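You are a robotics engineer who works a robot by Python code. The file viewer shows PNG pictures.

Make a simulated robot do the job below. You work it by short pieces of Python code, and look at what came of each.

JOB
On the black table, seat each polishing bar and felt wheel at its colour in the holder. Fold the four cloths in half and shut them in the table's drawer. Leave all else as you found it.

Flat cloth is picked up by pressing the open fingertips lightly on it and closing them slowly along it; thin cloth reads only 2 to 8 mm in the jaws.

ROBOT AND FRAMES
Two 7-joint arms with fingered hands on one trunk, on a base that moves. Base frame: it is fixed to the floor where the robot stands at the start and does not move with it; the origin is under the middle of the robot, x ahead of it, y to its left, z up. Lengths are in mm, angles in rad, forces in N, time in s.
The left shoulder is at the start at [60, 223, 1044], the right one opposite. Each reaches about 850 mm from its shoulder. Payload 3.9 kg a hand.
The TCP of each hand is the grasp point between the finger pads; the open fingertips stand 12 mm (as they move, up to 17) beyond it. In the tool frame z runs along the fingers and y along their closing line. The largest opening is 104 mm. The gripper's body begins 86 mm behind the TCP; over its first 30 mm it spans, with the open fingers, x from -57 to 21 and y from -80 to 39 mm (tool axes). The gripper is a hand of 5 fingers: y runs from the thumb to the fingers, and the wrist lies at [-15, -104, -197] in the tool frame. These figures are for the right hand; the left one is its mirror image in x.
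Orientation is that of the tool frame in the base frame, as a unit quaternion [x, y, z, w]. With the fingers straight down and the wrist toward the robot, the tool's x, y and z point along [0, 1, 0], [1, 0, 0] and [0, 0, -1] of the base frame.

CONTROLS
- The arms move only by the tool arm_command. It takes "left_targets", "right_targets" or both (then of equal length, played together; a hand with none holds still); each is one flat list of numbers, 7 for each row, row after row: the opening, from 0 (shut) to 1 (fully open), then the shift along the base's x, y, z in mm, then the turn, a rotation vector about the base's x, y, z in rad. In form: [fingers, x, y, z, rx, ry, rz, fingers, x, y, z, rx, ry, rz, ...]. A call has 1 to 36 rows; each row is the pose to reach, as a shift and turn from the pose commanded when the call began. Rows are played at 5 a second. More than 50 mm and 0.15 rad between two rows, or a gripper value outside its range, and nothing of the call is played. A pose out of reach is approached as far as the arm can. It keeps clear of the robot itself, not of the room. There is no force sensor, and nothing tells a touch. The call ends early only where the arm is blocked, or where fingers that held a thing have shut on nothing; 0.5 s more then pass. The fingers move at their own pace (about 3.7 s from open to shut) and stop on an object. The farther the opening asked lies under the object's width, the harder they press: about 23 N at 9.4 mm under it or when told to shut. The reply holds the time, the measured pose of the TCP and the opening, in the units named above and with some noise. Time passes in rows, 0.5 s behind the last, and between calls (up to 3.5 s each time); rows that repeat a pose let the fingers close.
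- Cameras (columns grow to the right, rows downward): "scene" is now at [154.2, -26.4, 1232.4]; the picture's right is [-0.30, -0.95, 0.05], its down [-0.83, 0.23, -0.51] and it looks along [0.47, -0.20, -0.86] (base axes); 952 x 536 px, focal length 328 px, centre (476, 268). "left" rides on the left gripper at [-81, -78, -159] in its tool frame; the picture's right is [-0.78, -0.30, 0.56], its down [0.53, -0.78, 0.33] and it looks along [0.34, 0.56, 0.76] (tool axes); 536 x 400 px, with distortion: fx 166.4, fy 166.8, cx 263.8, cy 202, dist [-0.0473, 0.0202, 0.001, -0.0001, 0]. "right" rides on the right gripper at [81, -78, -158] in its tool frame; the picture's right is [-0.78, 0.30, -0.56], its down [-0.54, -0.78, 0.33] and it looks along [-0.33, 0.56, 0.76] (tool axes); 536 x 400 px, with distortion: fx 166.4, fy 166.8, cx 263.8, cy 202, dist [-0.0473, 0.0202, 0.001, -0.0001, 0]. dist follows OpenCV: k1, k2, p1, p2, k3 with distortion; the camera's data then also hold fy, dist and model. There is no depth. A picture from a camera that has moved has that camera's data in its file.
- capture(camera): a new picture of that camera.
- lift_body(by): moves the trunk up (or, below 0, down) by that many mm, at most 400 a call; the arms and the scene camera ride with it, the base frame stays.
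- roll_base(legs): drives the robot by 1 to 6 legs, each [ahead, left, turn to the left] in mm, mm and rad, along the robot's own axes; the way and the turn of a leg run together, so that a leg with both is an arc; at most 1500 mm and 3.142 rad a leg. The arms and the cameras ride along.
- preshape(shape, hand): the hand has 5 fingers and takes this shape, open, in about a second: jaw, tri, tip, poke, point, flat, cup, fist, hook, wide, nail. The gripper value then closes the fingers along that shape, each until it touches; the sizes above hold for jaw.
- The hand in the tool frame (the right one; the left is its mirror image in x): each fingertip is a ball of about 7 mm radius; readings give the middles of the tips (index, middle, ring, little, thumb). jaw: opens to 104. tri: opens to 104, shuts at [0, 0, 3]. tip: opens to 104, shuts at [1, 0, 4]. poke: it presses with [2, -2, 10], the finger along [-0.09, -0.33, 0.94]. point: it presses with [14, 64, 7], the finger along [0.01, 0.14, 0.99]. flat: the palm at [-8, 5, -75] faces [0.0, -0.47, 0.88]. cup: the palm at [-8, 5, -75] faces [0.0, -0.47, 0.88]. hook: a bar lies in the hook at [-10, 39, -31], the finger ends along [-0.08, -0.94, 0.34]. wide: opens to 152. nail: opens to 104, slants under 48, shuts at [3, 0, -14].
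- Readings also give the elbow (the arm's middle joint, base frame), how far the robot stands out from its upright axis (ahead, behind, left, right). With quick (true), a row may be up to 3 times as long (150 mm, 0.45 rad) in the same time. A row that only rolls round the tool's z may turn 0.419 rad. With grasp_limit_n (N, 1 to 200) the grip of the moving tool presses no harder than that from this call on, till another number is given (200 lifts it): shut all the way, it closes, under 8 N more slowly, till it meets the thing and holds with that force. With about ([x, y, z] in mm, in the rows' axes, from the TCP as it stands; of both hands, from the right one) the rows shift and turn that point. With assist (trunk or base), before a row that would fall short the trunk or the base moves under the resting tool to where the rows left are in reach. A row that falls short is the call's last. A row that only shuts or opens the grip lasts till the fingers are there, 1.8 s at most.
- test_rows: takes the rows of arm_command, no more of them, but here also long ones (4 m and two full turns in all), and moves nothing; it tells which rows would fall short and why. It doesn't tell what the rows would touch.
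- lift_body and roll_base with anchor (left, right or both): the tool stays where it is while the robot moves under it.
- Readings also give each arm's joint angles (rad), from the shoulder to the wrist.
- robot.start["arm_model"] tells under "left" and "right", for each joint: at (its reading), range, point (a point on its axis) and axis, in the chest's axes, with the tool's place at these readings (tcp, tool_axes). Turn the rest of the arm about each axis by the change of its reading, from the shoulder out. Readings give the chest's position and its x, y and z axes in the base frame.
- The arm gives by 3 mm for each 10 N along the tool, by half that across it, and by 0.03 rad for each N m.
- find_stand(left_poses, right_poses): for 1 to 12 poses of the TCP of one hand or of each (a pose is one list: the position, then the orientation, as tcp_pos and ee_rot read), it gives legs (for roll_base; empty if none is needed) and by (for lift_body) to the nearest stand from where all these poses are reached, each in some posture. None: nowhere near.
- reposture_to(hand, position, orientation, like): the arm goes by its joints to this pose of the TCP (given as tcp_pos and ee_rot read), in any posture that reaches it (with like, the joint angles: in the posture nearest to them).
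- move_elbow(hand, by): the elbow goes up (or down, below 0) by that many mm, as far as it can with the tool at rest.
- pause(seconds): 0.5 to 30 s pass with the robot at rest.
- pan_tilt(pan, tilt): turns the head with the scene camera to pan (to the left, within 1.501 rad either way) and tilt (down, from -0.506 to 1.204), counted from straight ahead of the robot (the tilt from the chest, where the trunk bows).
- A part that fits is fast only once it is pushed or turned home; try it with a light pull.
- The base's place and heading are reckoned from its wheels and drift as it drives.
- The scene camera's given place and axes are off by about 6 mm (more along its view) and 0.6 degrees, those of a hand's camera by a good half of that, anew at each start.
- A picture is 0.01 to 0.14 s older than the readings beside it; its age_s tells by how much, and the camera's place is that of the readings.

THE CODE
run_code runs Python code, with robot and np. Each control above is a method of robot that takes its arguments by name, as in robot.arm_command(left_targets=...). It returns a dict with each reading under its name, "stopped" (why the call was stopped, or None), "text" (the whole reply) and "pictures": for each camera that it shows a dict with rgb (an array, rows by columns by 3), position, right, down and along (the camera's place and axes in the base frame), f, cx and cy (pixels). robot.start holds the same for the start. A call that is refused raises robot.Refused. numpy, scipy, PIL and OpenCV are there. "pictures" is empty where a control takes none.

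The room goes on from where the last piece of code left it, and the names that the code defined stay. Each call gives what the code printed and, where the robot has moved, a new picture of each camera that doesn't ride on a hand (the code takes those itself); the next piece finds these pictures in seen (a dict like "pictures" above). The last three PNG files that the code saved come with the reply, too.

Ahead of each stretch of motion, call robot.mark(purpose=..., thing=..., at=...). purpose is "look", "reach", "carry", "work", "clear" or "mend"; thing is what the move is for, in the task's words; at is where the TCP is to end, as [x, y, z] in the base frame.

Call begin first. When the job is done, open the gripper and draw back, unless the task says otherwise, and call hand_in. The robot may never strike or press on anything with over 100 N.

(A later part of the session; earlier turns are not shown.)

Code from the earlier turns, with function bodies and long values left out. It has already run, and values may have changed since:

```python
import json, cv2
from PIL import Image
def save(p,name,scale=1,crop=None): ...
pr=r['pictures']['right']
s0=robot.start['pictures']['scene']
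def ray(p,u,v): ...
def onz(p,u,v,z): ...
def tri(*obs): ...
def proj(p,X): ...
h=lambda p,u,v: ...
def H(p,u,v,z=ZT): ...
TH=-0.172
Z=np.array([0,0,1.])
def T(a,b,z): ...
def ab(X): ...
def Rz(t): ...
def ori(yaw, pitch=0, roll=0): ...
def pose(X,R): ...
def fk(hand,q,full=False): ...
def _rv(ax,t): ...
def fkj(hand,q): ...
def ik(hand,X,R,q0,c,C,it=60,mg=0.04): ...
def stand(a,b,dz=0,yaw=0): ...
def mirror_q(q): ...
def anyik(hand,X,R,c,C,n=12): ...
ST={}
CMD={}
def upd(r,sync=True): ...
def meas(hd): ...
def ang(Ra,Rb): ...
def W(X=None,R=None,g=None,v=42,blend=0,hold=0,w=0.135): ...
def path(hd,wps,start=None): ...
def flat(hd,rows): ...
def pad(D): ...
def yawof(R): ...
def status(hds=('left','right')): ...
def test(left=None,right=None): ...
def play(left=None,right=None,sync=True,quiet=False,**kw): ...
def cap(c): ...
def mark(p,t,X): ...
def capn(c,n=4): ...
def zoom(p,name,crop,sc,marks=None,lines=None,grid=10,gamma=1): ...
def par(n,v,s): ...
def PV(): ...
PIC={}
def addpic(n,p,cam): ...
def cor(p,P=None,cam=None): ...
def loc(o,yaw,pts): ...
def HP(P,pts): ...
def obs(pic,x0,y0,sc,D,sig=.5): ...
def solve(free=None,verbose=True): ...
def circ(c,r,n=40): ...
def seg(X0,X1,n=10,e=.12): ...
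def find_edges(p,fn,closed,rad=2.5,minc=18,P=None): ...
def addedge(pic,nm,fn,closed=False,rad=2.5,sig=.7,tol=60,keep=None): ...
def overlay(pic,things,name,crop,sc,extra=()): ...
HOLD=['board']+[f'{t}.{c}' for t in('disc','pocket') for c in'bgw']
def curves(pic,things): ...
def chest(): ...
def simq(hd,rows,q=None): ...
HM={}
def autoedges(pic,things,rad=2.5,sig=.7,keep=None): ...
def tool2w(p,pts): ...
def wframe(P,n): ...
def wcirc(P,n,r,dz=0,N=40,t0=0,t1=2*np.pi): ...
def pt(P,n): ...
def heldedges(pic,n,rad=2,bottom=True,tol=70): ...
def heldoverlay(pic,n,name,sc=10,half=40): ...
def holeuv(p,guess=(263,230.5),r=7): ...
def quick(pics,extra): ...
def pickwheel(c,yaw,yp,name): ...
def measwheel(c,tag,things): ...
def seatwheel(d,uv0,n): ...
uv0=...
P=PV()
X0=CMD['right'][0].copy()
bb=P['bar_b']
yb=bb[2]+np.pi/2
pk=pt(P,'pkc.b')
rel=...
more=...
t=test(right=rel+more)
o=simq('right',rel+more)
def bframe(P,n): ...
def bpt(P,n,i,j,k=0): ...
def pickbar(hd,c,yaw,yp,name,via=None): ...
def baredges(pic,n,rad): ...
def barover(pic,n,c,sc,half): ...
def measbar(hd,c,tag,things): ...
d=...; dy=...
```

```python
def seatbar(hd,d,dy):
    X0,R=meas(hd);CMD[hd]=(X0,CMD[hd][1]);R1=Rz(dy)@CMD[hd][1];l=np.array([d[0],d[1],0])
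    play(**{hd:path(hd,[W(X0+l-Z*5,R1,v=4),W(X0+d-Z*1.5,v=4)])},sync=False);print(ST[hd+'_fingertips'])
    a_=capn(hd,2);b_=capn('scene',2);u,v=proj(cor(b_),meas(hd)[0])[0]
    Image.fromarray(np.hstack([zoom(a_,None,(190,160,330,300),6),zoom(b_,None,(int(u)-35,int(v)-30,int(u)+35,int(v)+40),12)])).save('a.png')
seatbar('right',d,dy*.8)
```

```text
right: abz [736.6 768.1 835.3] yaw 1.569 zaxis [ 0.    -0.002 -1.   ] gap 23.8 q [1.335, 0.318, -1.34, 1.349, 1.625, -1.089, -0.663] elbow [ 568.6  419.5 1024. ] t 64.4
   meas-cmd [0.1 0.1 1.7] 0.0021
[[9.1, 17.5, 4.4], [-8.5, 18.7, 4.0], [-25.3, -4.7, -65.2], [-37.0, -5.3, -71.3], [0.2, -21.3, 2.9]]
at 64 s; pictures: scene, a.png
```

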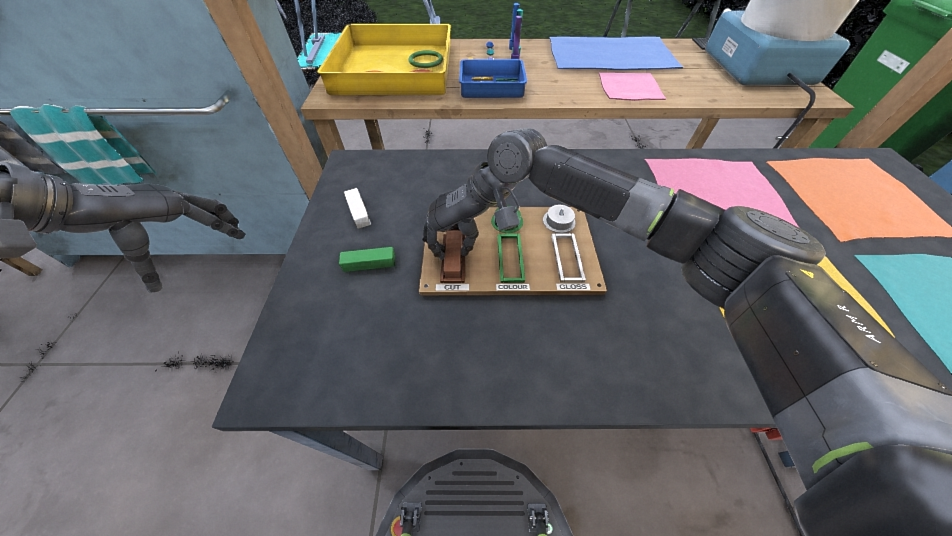

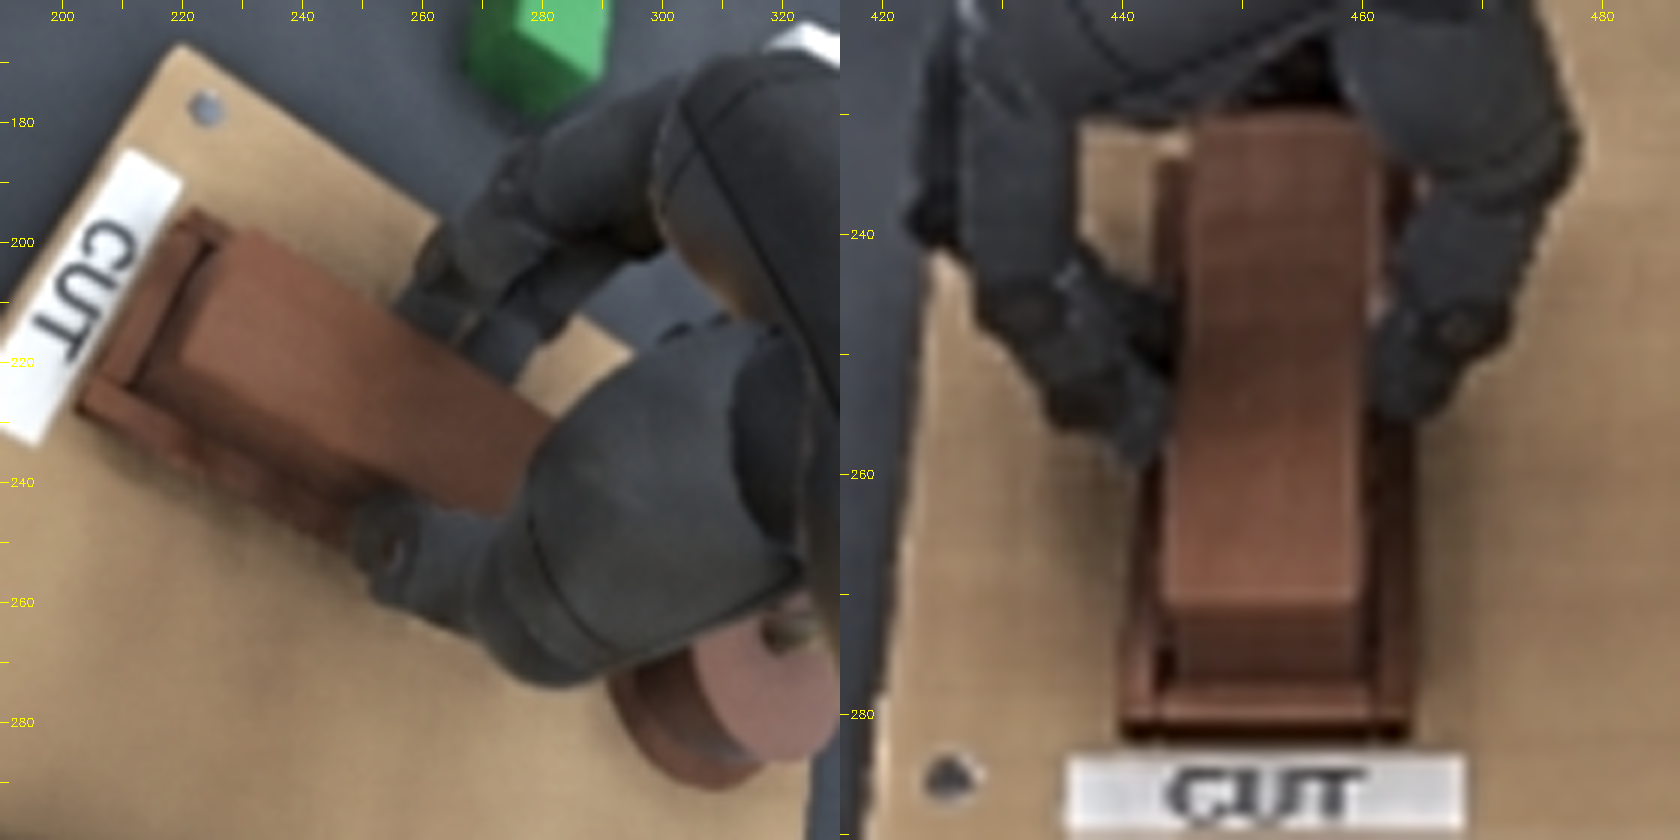

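```python
P=PV();X0=CMD['right'][0].copy();bg=P['bar_g'];yg=bg[2]+np.pi/2
rel=path('right',[W(X0+Z*2,g=.48),W(X0+Z*2,g=.48,hold=2),W(X0+Z*75,v=30,blend=35),W(T(640,330,950),ori(.6),.48,v=46)])
la=path('left',[W(T(bg[0]-10,bg[1]+15,890),ori(yg-.05),.52,blend=30,v=30),W(T(bg[0],bg[1],850),ori(yg),v=25)])
t=test(right=rel)
if 'every row' in t:
    mark("clear","brown polishing bar",T(640,330,950))
    play(right=rel)
    mark("reach","green polishing bar",T(bg[0],bg[1],823))
    upd(robot.preshape(shape='tri',hand='left'))
    if 'every row' in test(left=la):
        play(left=la)
        p=capn('left');addpic('l14',p,'left');overlay('l14',['bar.g','bar.w','board','pocket.g','pocket.w'],'a.png',(0,0,536,400),3)
```

```text
16 rows: every row is in reach
right fingertips at the last pose, as now bent (base frame): [[700.0, 232.0, 946.0], [708.0, 216.0, 946.0], [693.0, 191.0, 1015.0], [697.0, 180.0, 1021.0], [668.0, 207.0, 947.0]]
right: abz [639.9 330.5 950.9] yaw 0.592 zaxis [ 0.  0. -1.] gap 49.3 q [1.312, 1.618, -1.145, 1.962, 1.785, -1.016, -0.283] elbow [ 272.2  174.2 1127. ] t 68.7
   meas-cmd [-0.1  0.5  0.9] 0.0077
9 rows: every row is in reach
left fingertips at the last pose, as now bent (base frame): [[941.0, 785.0, 848.0], [943.0, 802.0, 847.0], [877.0, 820.0, 903.0], [876.0, 831.0, 906.0], [825.0, 797.0, 849.0]]
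left: abz [734.5 934.2 850.2] yaw 0.138 zaxis [-0.006  0.002 -1.   ] gap 52.9 q [0.742, 0.632, -0.623, 2.011, 0.454, -1.672, 0.85] elbow [ 442.5 1133.5  915. ] t 72.5
   meas-cmd [0.7 0.3 0.2] 0.0081
at 73 s; pictures: scene, a.png
```

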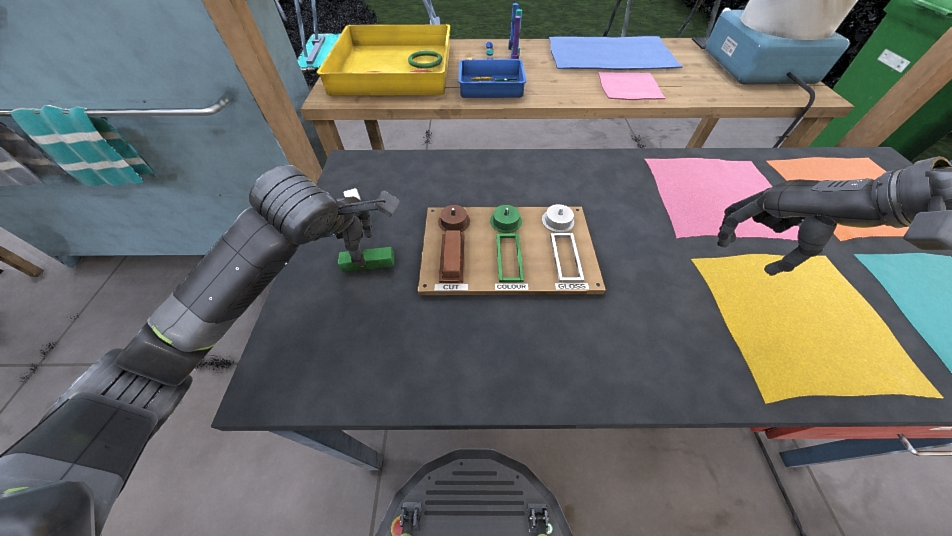

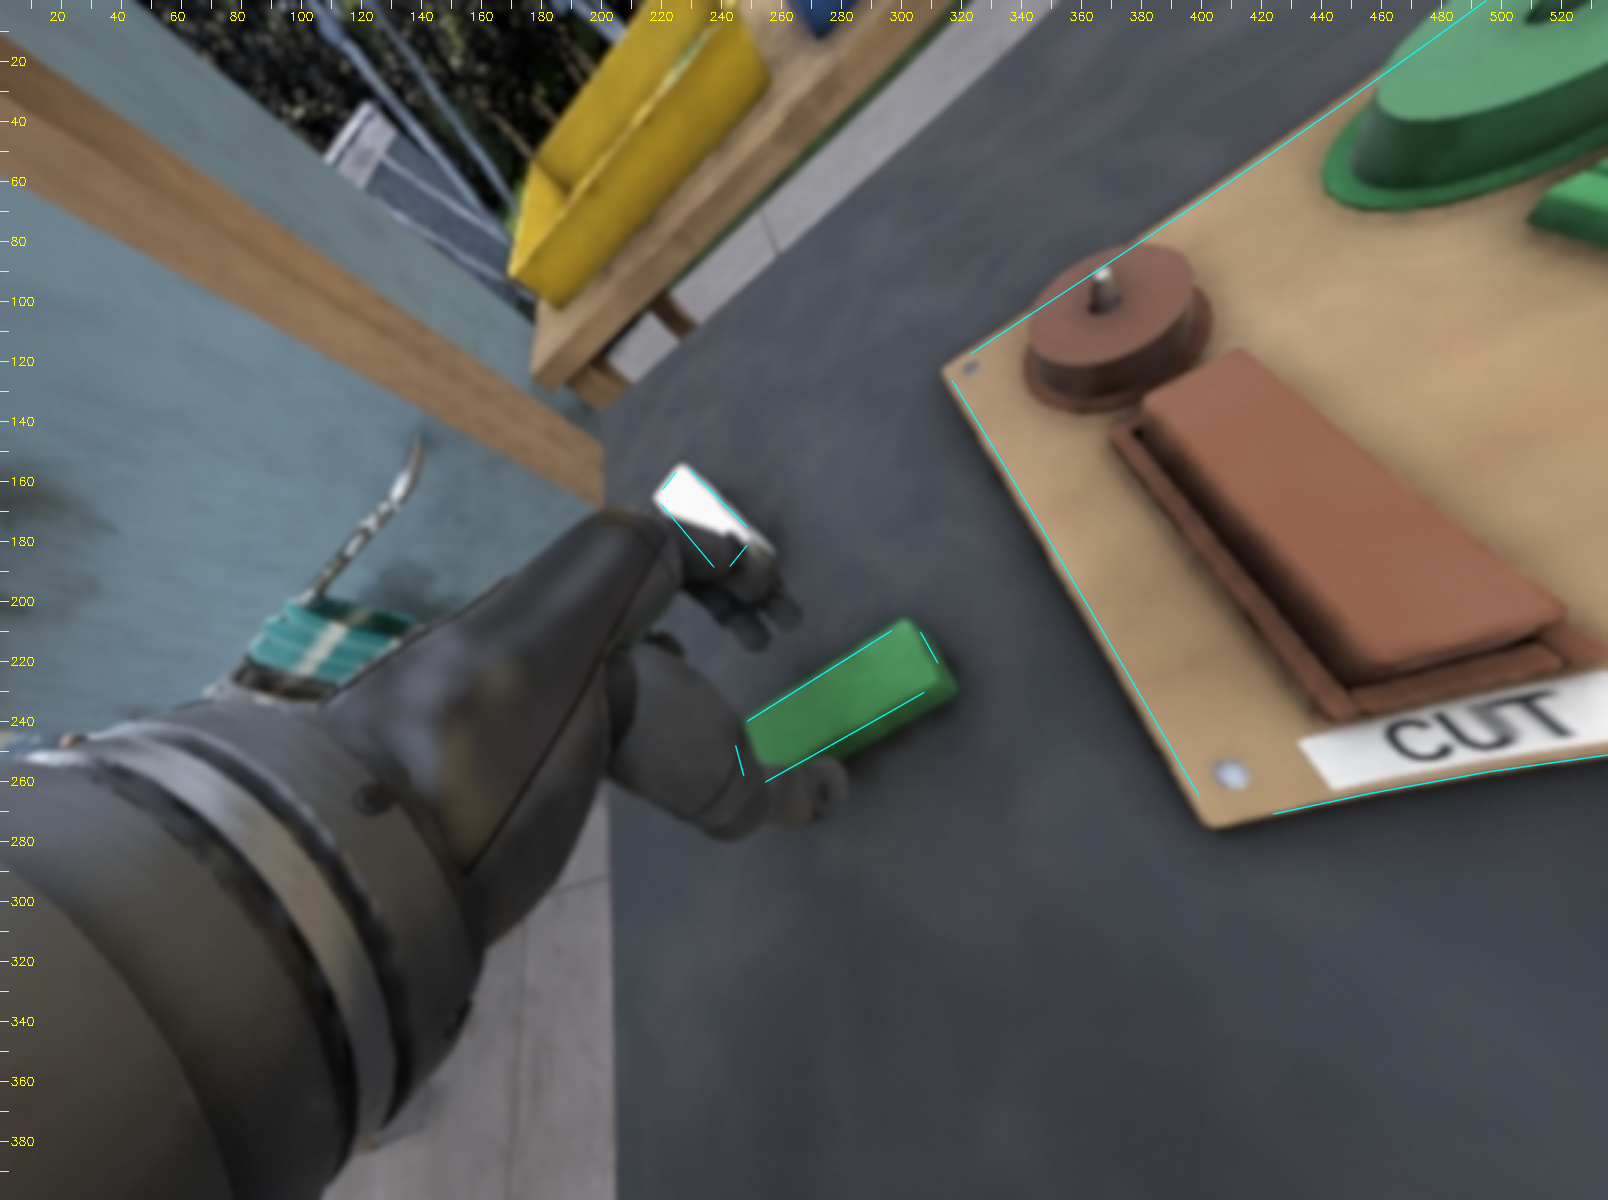

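```python
autoedges('l14',['bar.g','board'],2);obs('l14',0,0,3,{'screw.NL':(1231,775),'screw.FL':(970,367)});quick(['l14','l4'],['c_left','bar_g']);P=PV();print(P['c_left'],P['bar_g'])
if pickbar('left','g',yg,-np.pi/2+P['hold'][2],'green polishing bar'):
    d,dy=measbar('left','g','15',['board','pocket.w'])
```

```text
[ 0.306  0.646 -0.69   0.     0.011  0.004] [733.829 933.734  -1.428]
left: abz [733.7 934.5 822.6] yaw 0.147 zaxis [ 0.003  0.    -1.   ] gap 26.3 q [0.682, 0.635, -0.641, 1.995, 0.4, -1.602, 0.867] elbow [ 429.2 1134.2  905. ] t 75.0
   meas-cmd [-0.1  0.7  0. ] 0.0044
[[-8.6, 17.8, 5.0], [8.8, 18.7, 3.2], [24.1, -6.9, -63.1], [35.4, -8.5, -68.0], [-0.5, -20.9, 2.7]]
17 rows: every row is in reach
left fingertips at the last pose, as now bent (base frame): [[827.0, 505.0, 848.0], [844.0, 502.0, 849.0], [864.0, 525.0, 914.0], [876.0, 524.0, 919.0], [842.0, 542.0, 848.0]]
left: abz [737.1 657.6 851.7] yaw -1.559 zaxis [-0.006 -0.005 -1.   ] gap 25.6 q [1.091, 0.11, -0.857, 1.311, 1.227, -1.426, -0.67] elbow [548.  970.1 955. ] t 79.7
   meas-cmd [-0.3 -0.7  0.5] 0.0074
held [737.189 657.654 857.055   0.007  -0.037   0.023] bottom [736.6 656.7 831.1] pocket [737.4 658.3 814.2] 0.01 tcp [737.1 657.6 851.7] offs [-0.953 -0.083  0.208  0.002 -0.002  0.   ]
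shift [  0.8   1.6 -16.8] turn 0.003
at 80 s; pictures: scene, a.png
```

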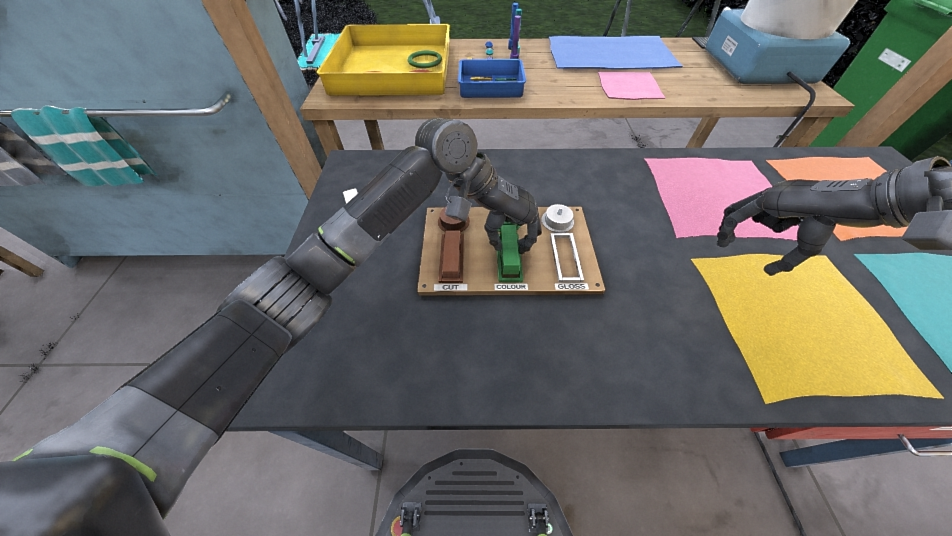

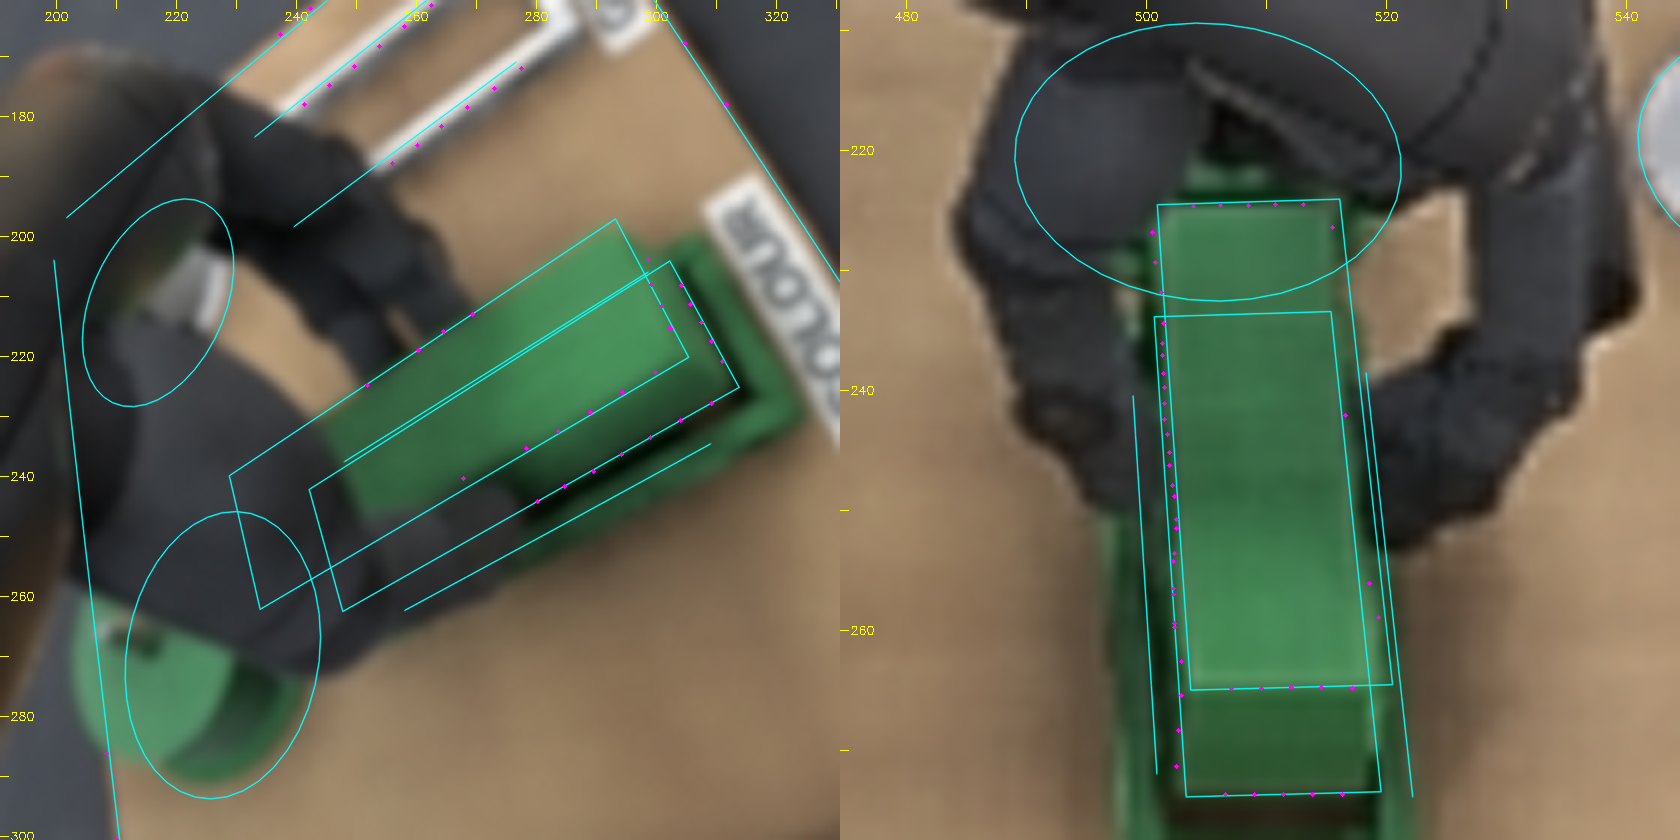

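```python
seatbar('left',T(0.5,0.9,d[2]),0)
```

```text
left: abz [737.8 658.2 836.3] yaw -1.559 zaxis [-0.003 -0.006 -1.   ] gap 25.6 q [1.068, 0.11, -0.864, 1.293, 1.218, -1.4, -0.696] elbow [543.9 970.4 949. ] t 81.1
   meas-cmd [ 0.2 -0.3  2.9] 0.0028
[[-8.6, 17.8, 5.0], [9.3, 17.9, 3.7], [25.7, -4.1, -66.3], [36.7, -5.3, -71.6], [-0.5, -20.9, 2.7]]
at 81 s; pictures: scene, a.png
```

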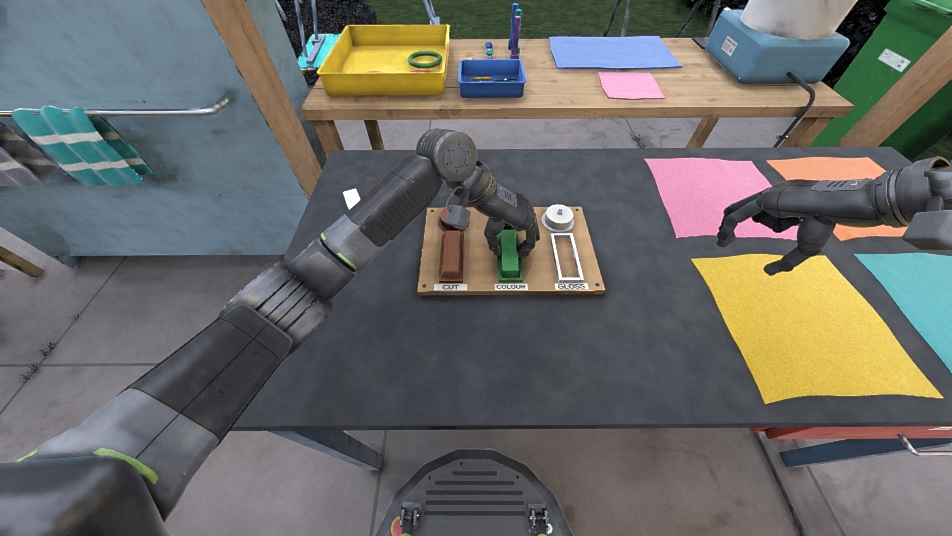

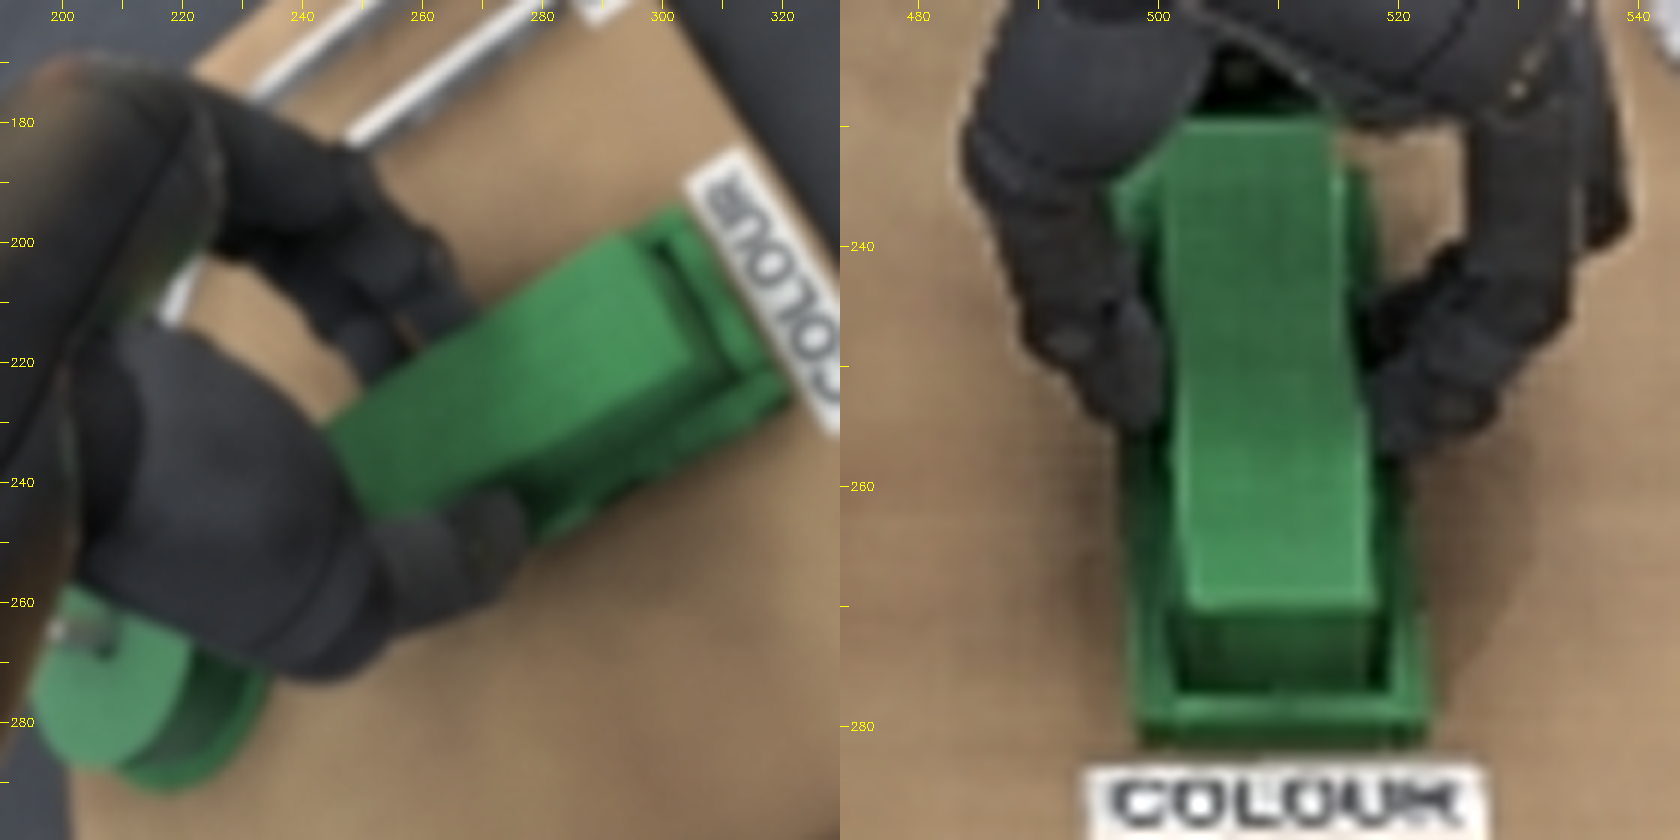

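```python
P=PV();X0=CMD['left'][0].copy();bw=P['bar_w'];yw=bw[2]-np.pi/2
rel=path('left',[W(X0+Z*3,g=.48),W(X0+Z*3,g=.48,hold=2),W(X0+Z*75,v=30,blend=30),W(T(bw[0]-15,bw[1]-30,900),ori(yw),.52,blend=35),W(T(bw[0],bw[1],848),ori(yw),v=30)])
more=path('left',[W(T(bw[0],bw[1],823)),W(T(bw[0],bw[1],900))],start=rel[-1])
if 'every row' in test(left=rel+more):
    mark("clear","green polishing bar",X0+Z*70)
    play(left=rel[:4],sync=False,quiet=True);print(ST['left_finger_gap'])
    mark("reach","white polishing bar",T(bw[0],bw[1],823))
    r=play(left=rel[4:])
    p=capn('left');addpic('l16',p,'left');autoedges('l16',['bar.w'],3);quick(['l16'],['bar_w','c_left']);print(PV()['bar_w'],bw)
    overlay('l16',['bar.w','board'],'b.png',(150,100,400,350),4)
    if not r['stopped'] and np.linalg.norm(PV()['bar_w'][:2]-bw[:2])<3 and pickbar('left','w',yw,-np.pi/2+P['hold'][2],'white polishing bar'):
        d,dy=measbar('left','w','17',['board'])
```

```text
19 rows: every row is in reach
left fingertips at the last pose, as now bent (base frame): [[1029.0, 802.0, 896.0], [1047.0, 806.0, 896.0], [1055.0, 832.0, 966.0], [1066.0, 837.0, 971.0], [1027.0, 842.0, 897.0]]
48.2
left: abz [876.9 986.4 848.3] yaw -1.110 zaxis [ 0.  0. -1.] gap 52.6 q [1.218, 0.461, -0.611, 0.77, 1.318, -1.422, -1.068] elbow [ 541.3 1084.7 1010. ] t 85.3
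   meas-cmd [0.4 0.6 0.3] 0.0032
[876.471 985.781   0.455] [876.549 985.876   0.458]
left: abz [876.3 985.6 822.1] yaw -1.110 zaxis [ 0.001  0.003 -1.   ] gap 23.8 q [1.187, 0.447, -0.607, 0.74, 1.311, -1.381, -1.107] elbow [ 539.1 1080.2 1000. ] t 87.8
   meas-cmd [-0.1 -0.1 -0.5] 0.0042
[[-9.4, 18.7, 3.6], [7.6, 17.7, 3.6], [23.9, -6.4, -63.6], [35.7, -7.5, -68.0], [0.3, -23.0, 3.1]]
15 rows: every row is in reach
left fingertips at the last pose, as now bent (base frame): [[810.0, 397.0, 847.0], [827.0, 394.0, 847.0], [846.0, 416.0, 914.0], [858.0, 415.0, 919.0], [825.0, 435.0, 848.0]]
left: abz [738.6 546.7 850.7] yaw -1.555 zaxis [-0.     0.002 -1.   ] gap 23.8 q [1.318, -0.103, -1.206, 0.993, 1.422, -1.155, -0.611] elbow [ 572.9  897.3 1020. ] t 91.3
   meas-cmd [ 0.  -1.3 -0.5] 0.0058
held [739.257 547.737 855.466   0.002   0.007   0.013] bottom [738.9 547.9 829.5] pocket [738.6 547.9 814.2] 0.01 tcp [738.6 546.7 850.7] offs [-0.037  0.634  0.01  -0.001 -0.     0.001]
shift [ -0.3   0.  -15.2] turn 0.008
at 91 s; pictures: scene, b.png, a.png
```

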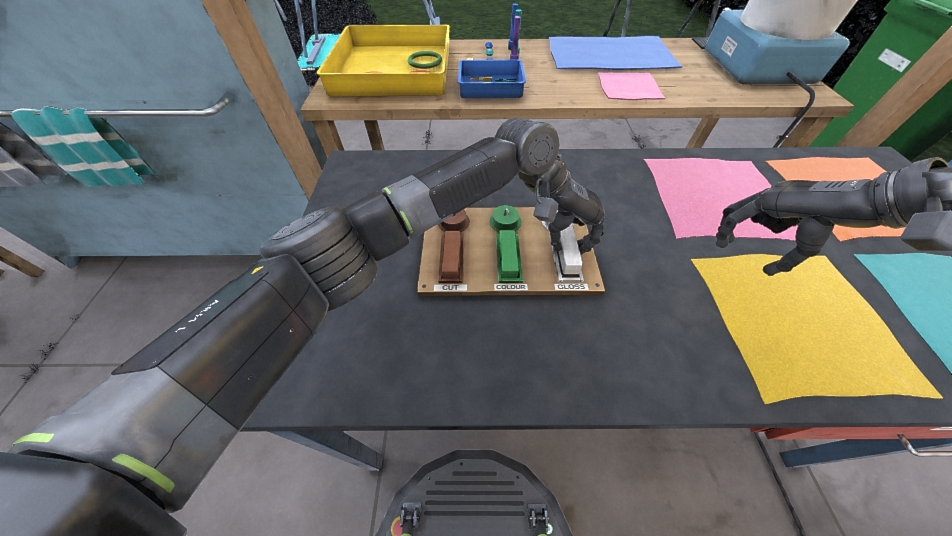

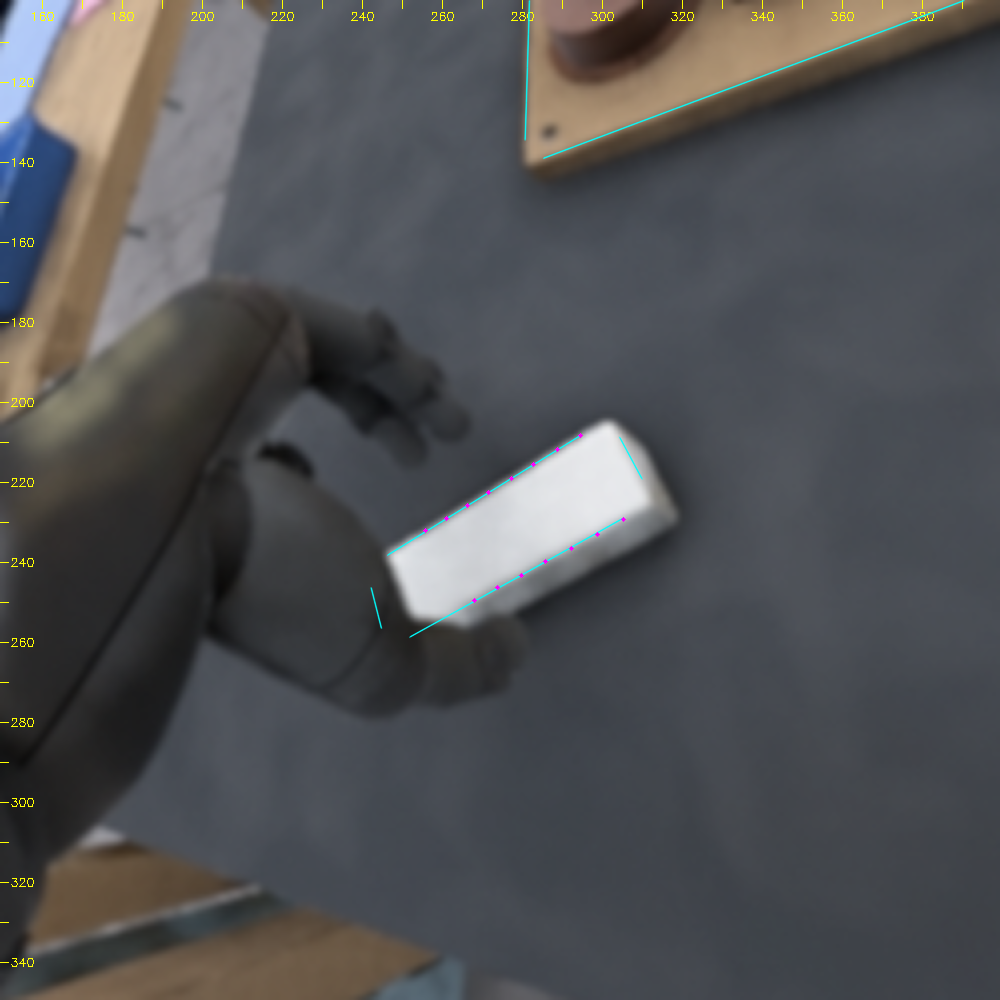

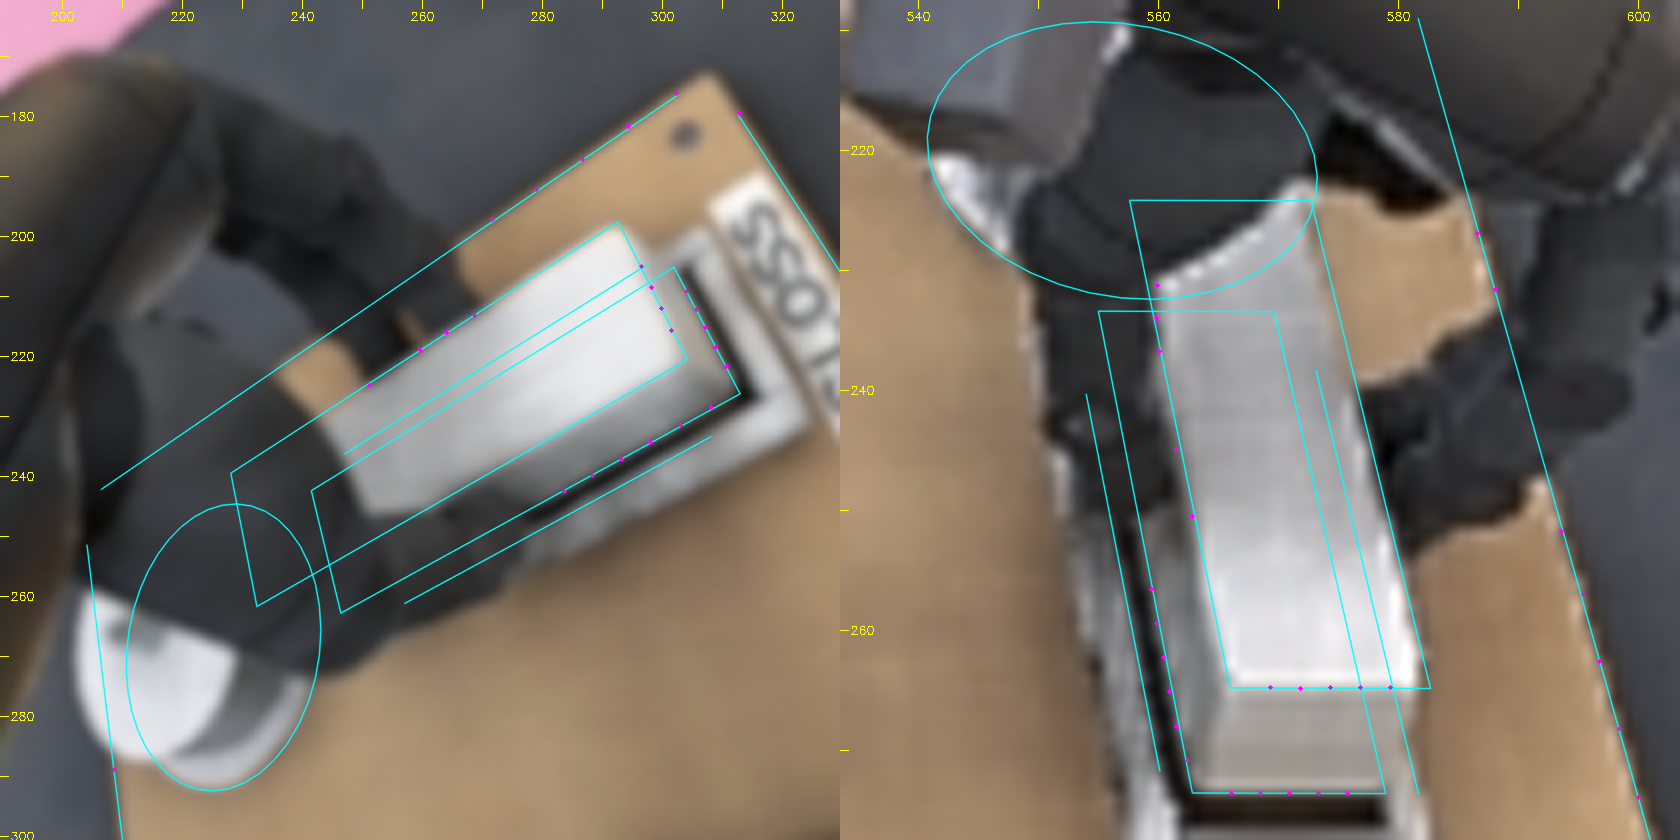

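```python
seatbar('left',T(-0.3,-0.2,d[2]),0)
```

```text
left: abz [738.5 547.4 835.9] yaw -1.555 zaxis [ 0.002  0.    -1.   ] gap 23.8 q [1.372, -0.08, -1.363, 0.981, 1.566, -1.047, -0.623] elbow [ 577.9  903.2 1033. ] t 92.6
   meas-cmd [0.2 0.9 1.9] 0.0058
[[-9.4, 18.7, 3.6], [7.6, 17.7, 3.6], [25.2, -5.4, -64.3], [37.0, -6.3, -70.4], [0.3, -23.0, 3.1]]
at 93 s; pictures: scene, a.png
```

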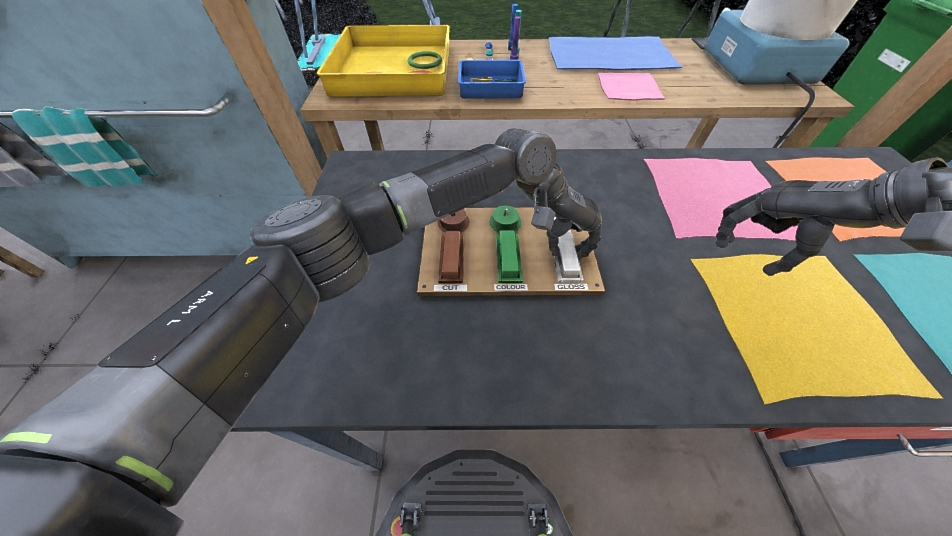

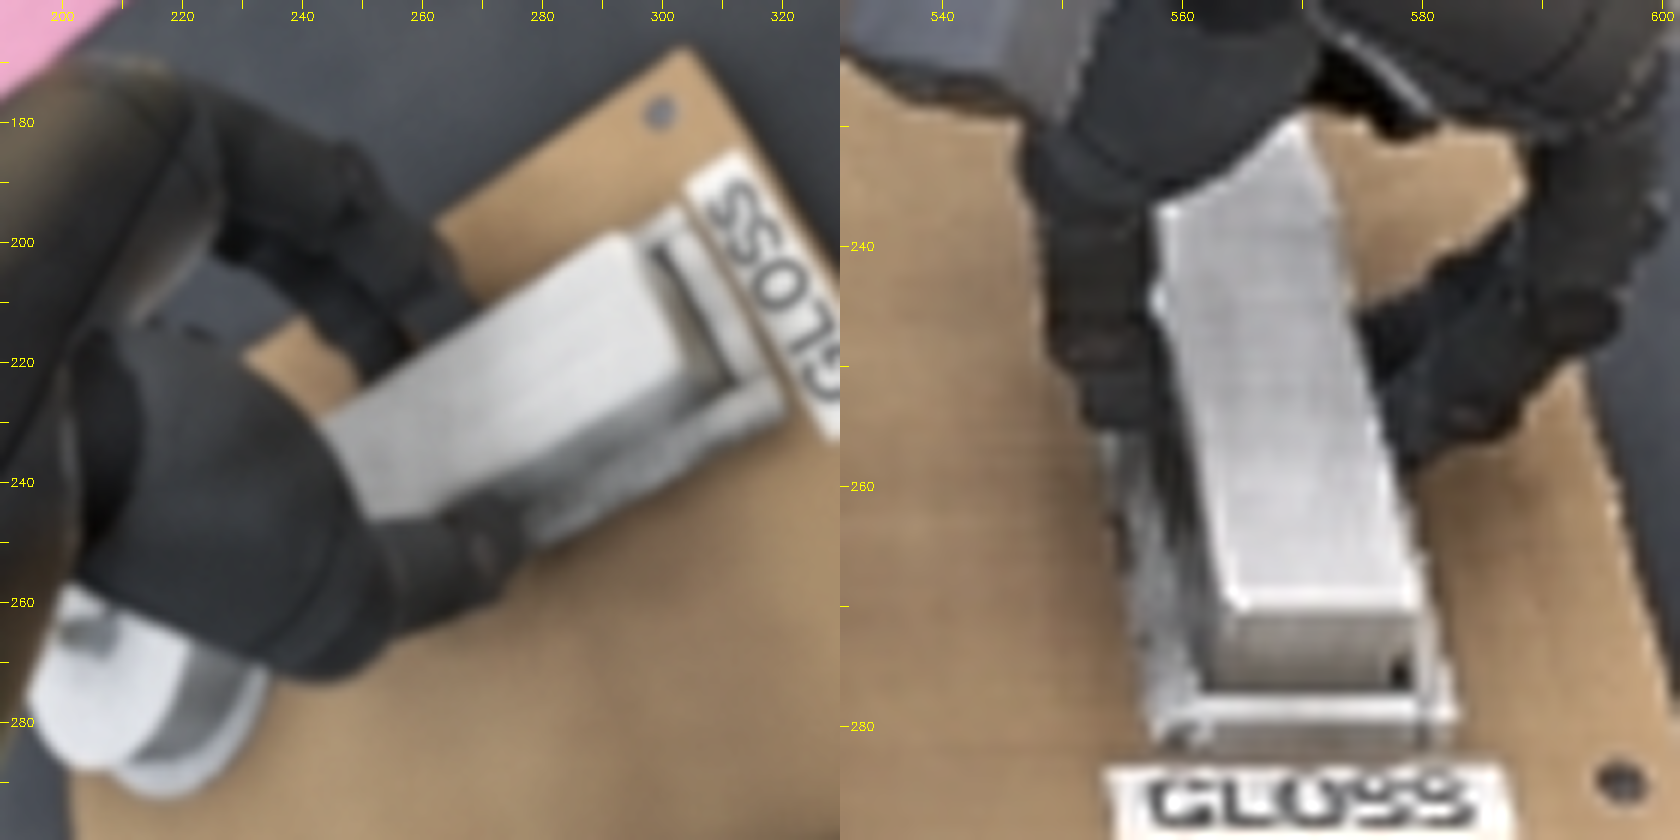

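```python
zoom(PIC['r12'],'a.png',(0,0,536,200),3,gamma=.7,grid=20)
zoom(PIC['r5'],'b.png',(0,0,300,290),4,gamma=.7,grid=20)
Image.fromarray(np.hstack([zoom(s0,None,(430,245,530,305),10),zoom(pr,None,(85,125,175,200),8)])).save('c.png')
```

```text
at 93 s; pictures: a.png, b.png, c.png
```

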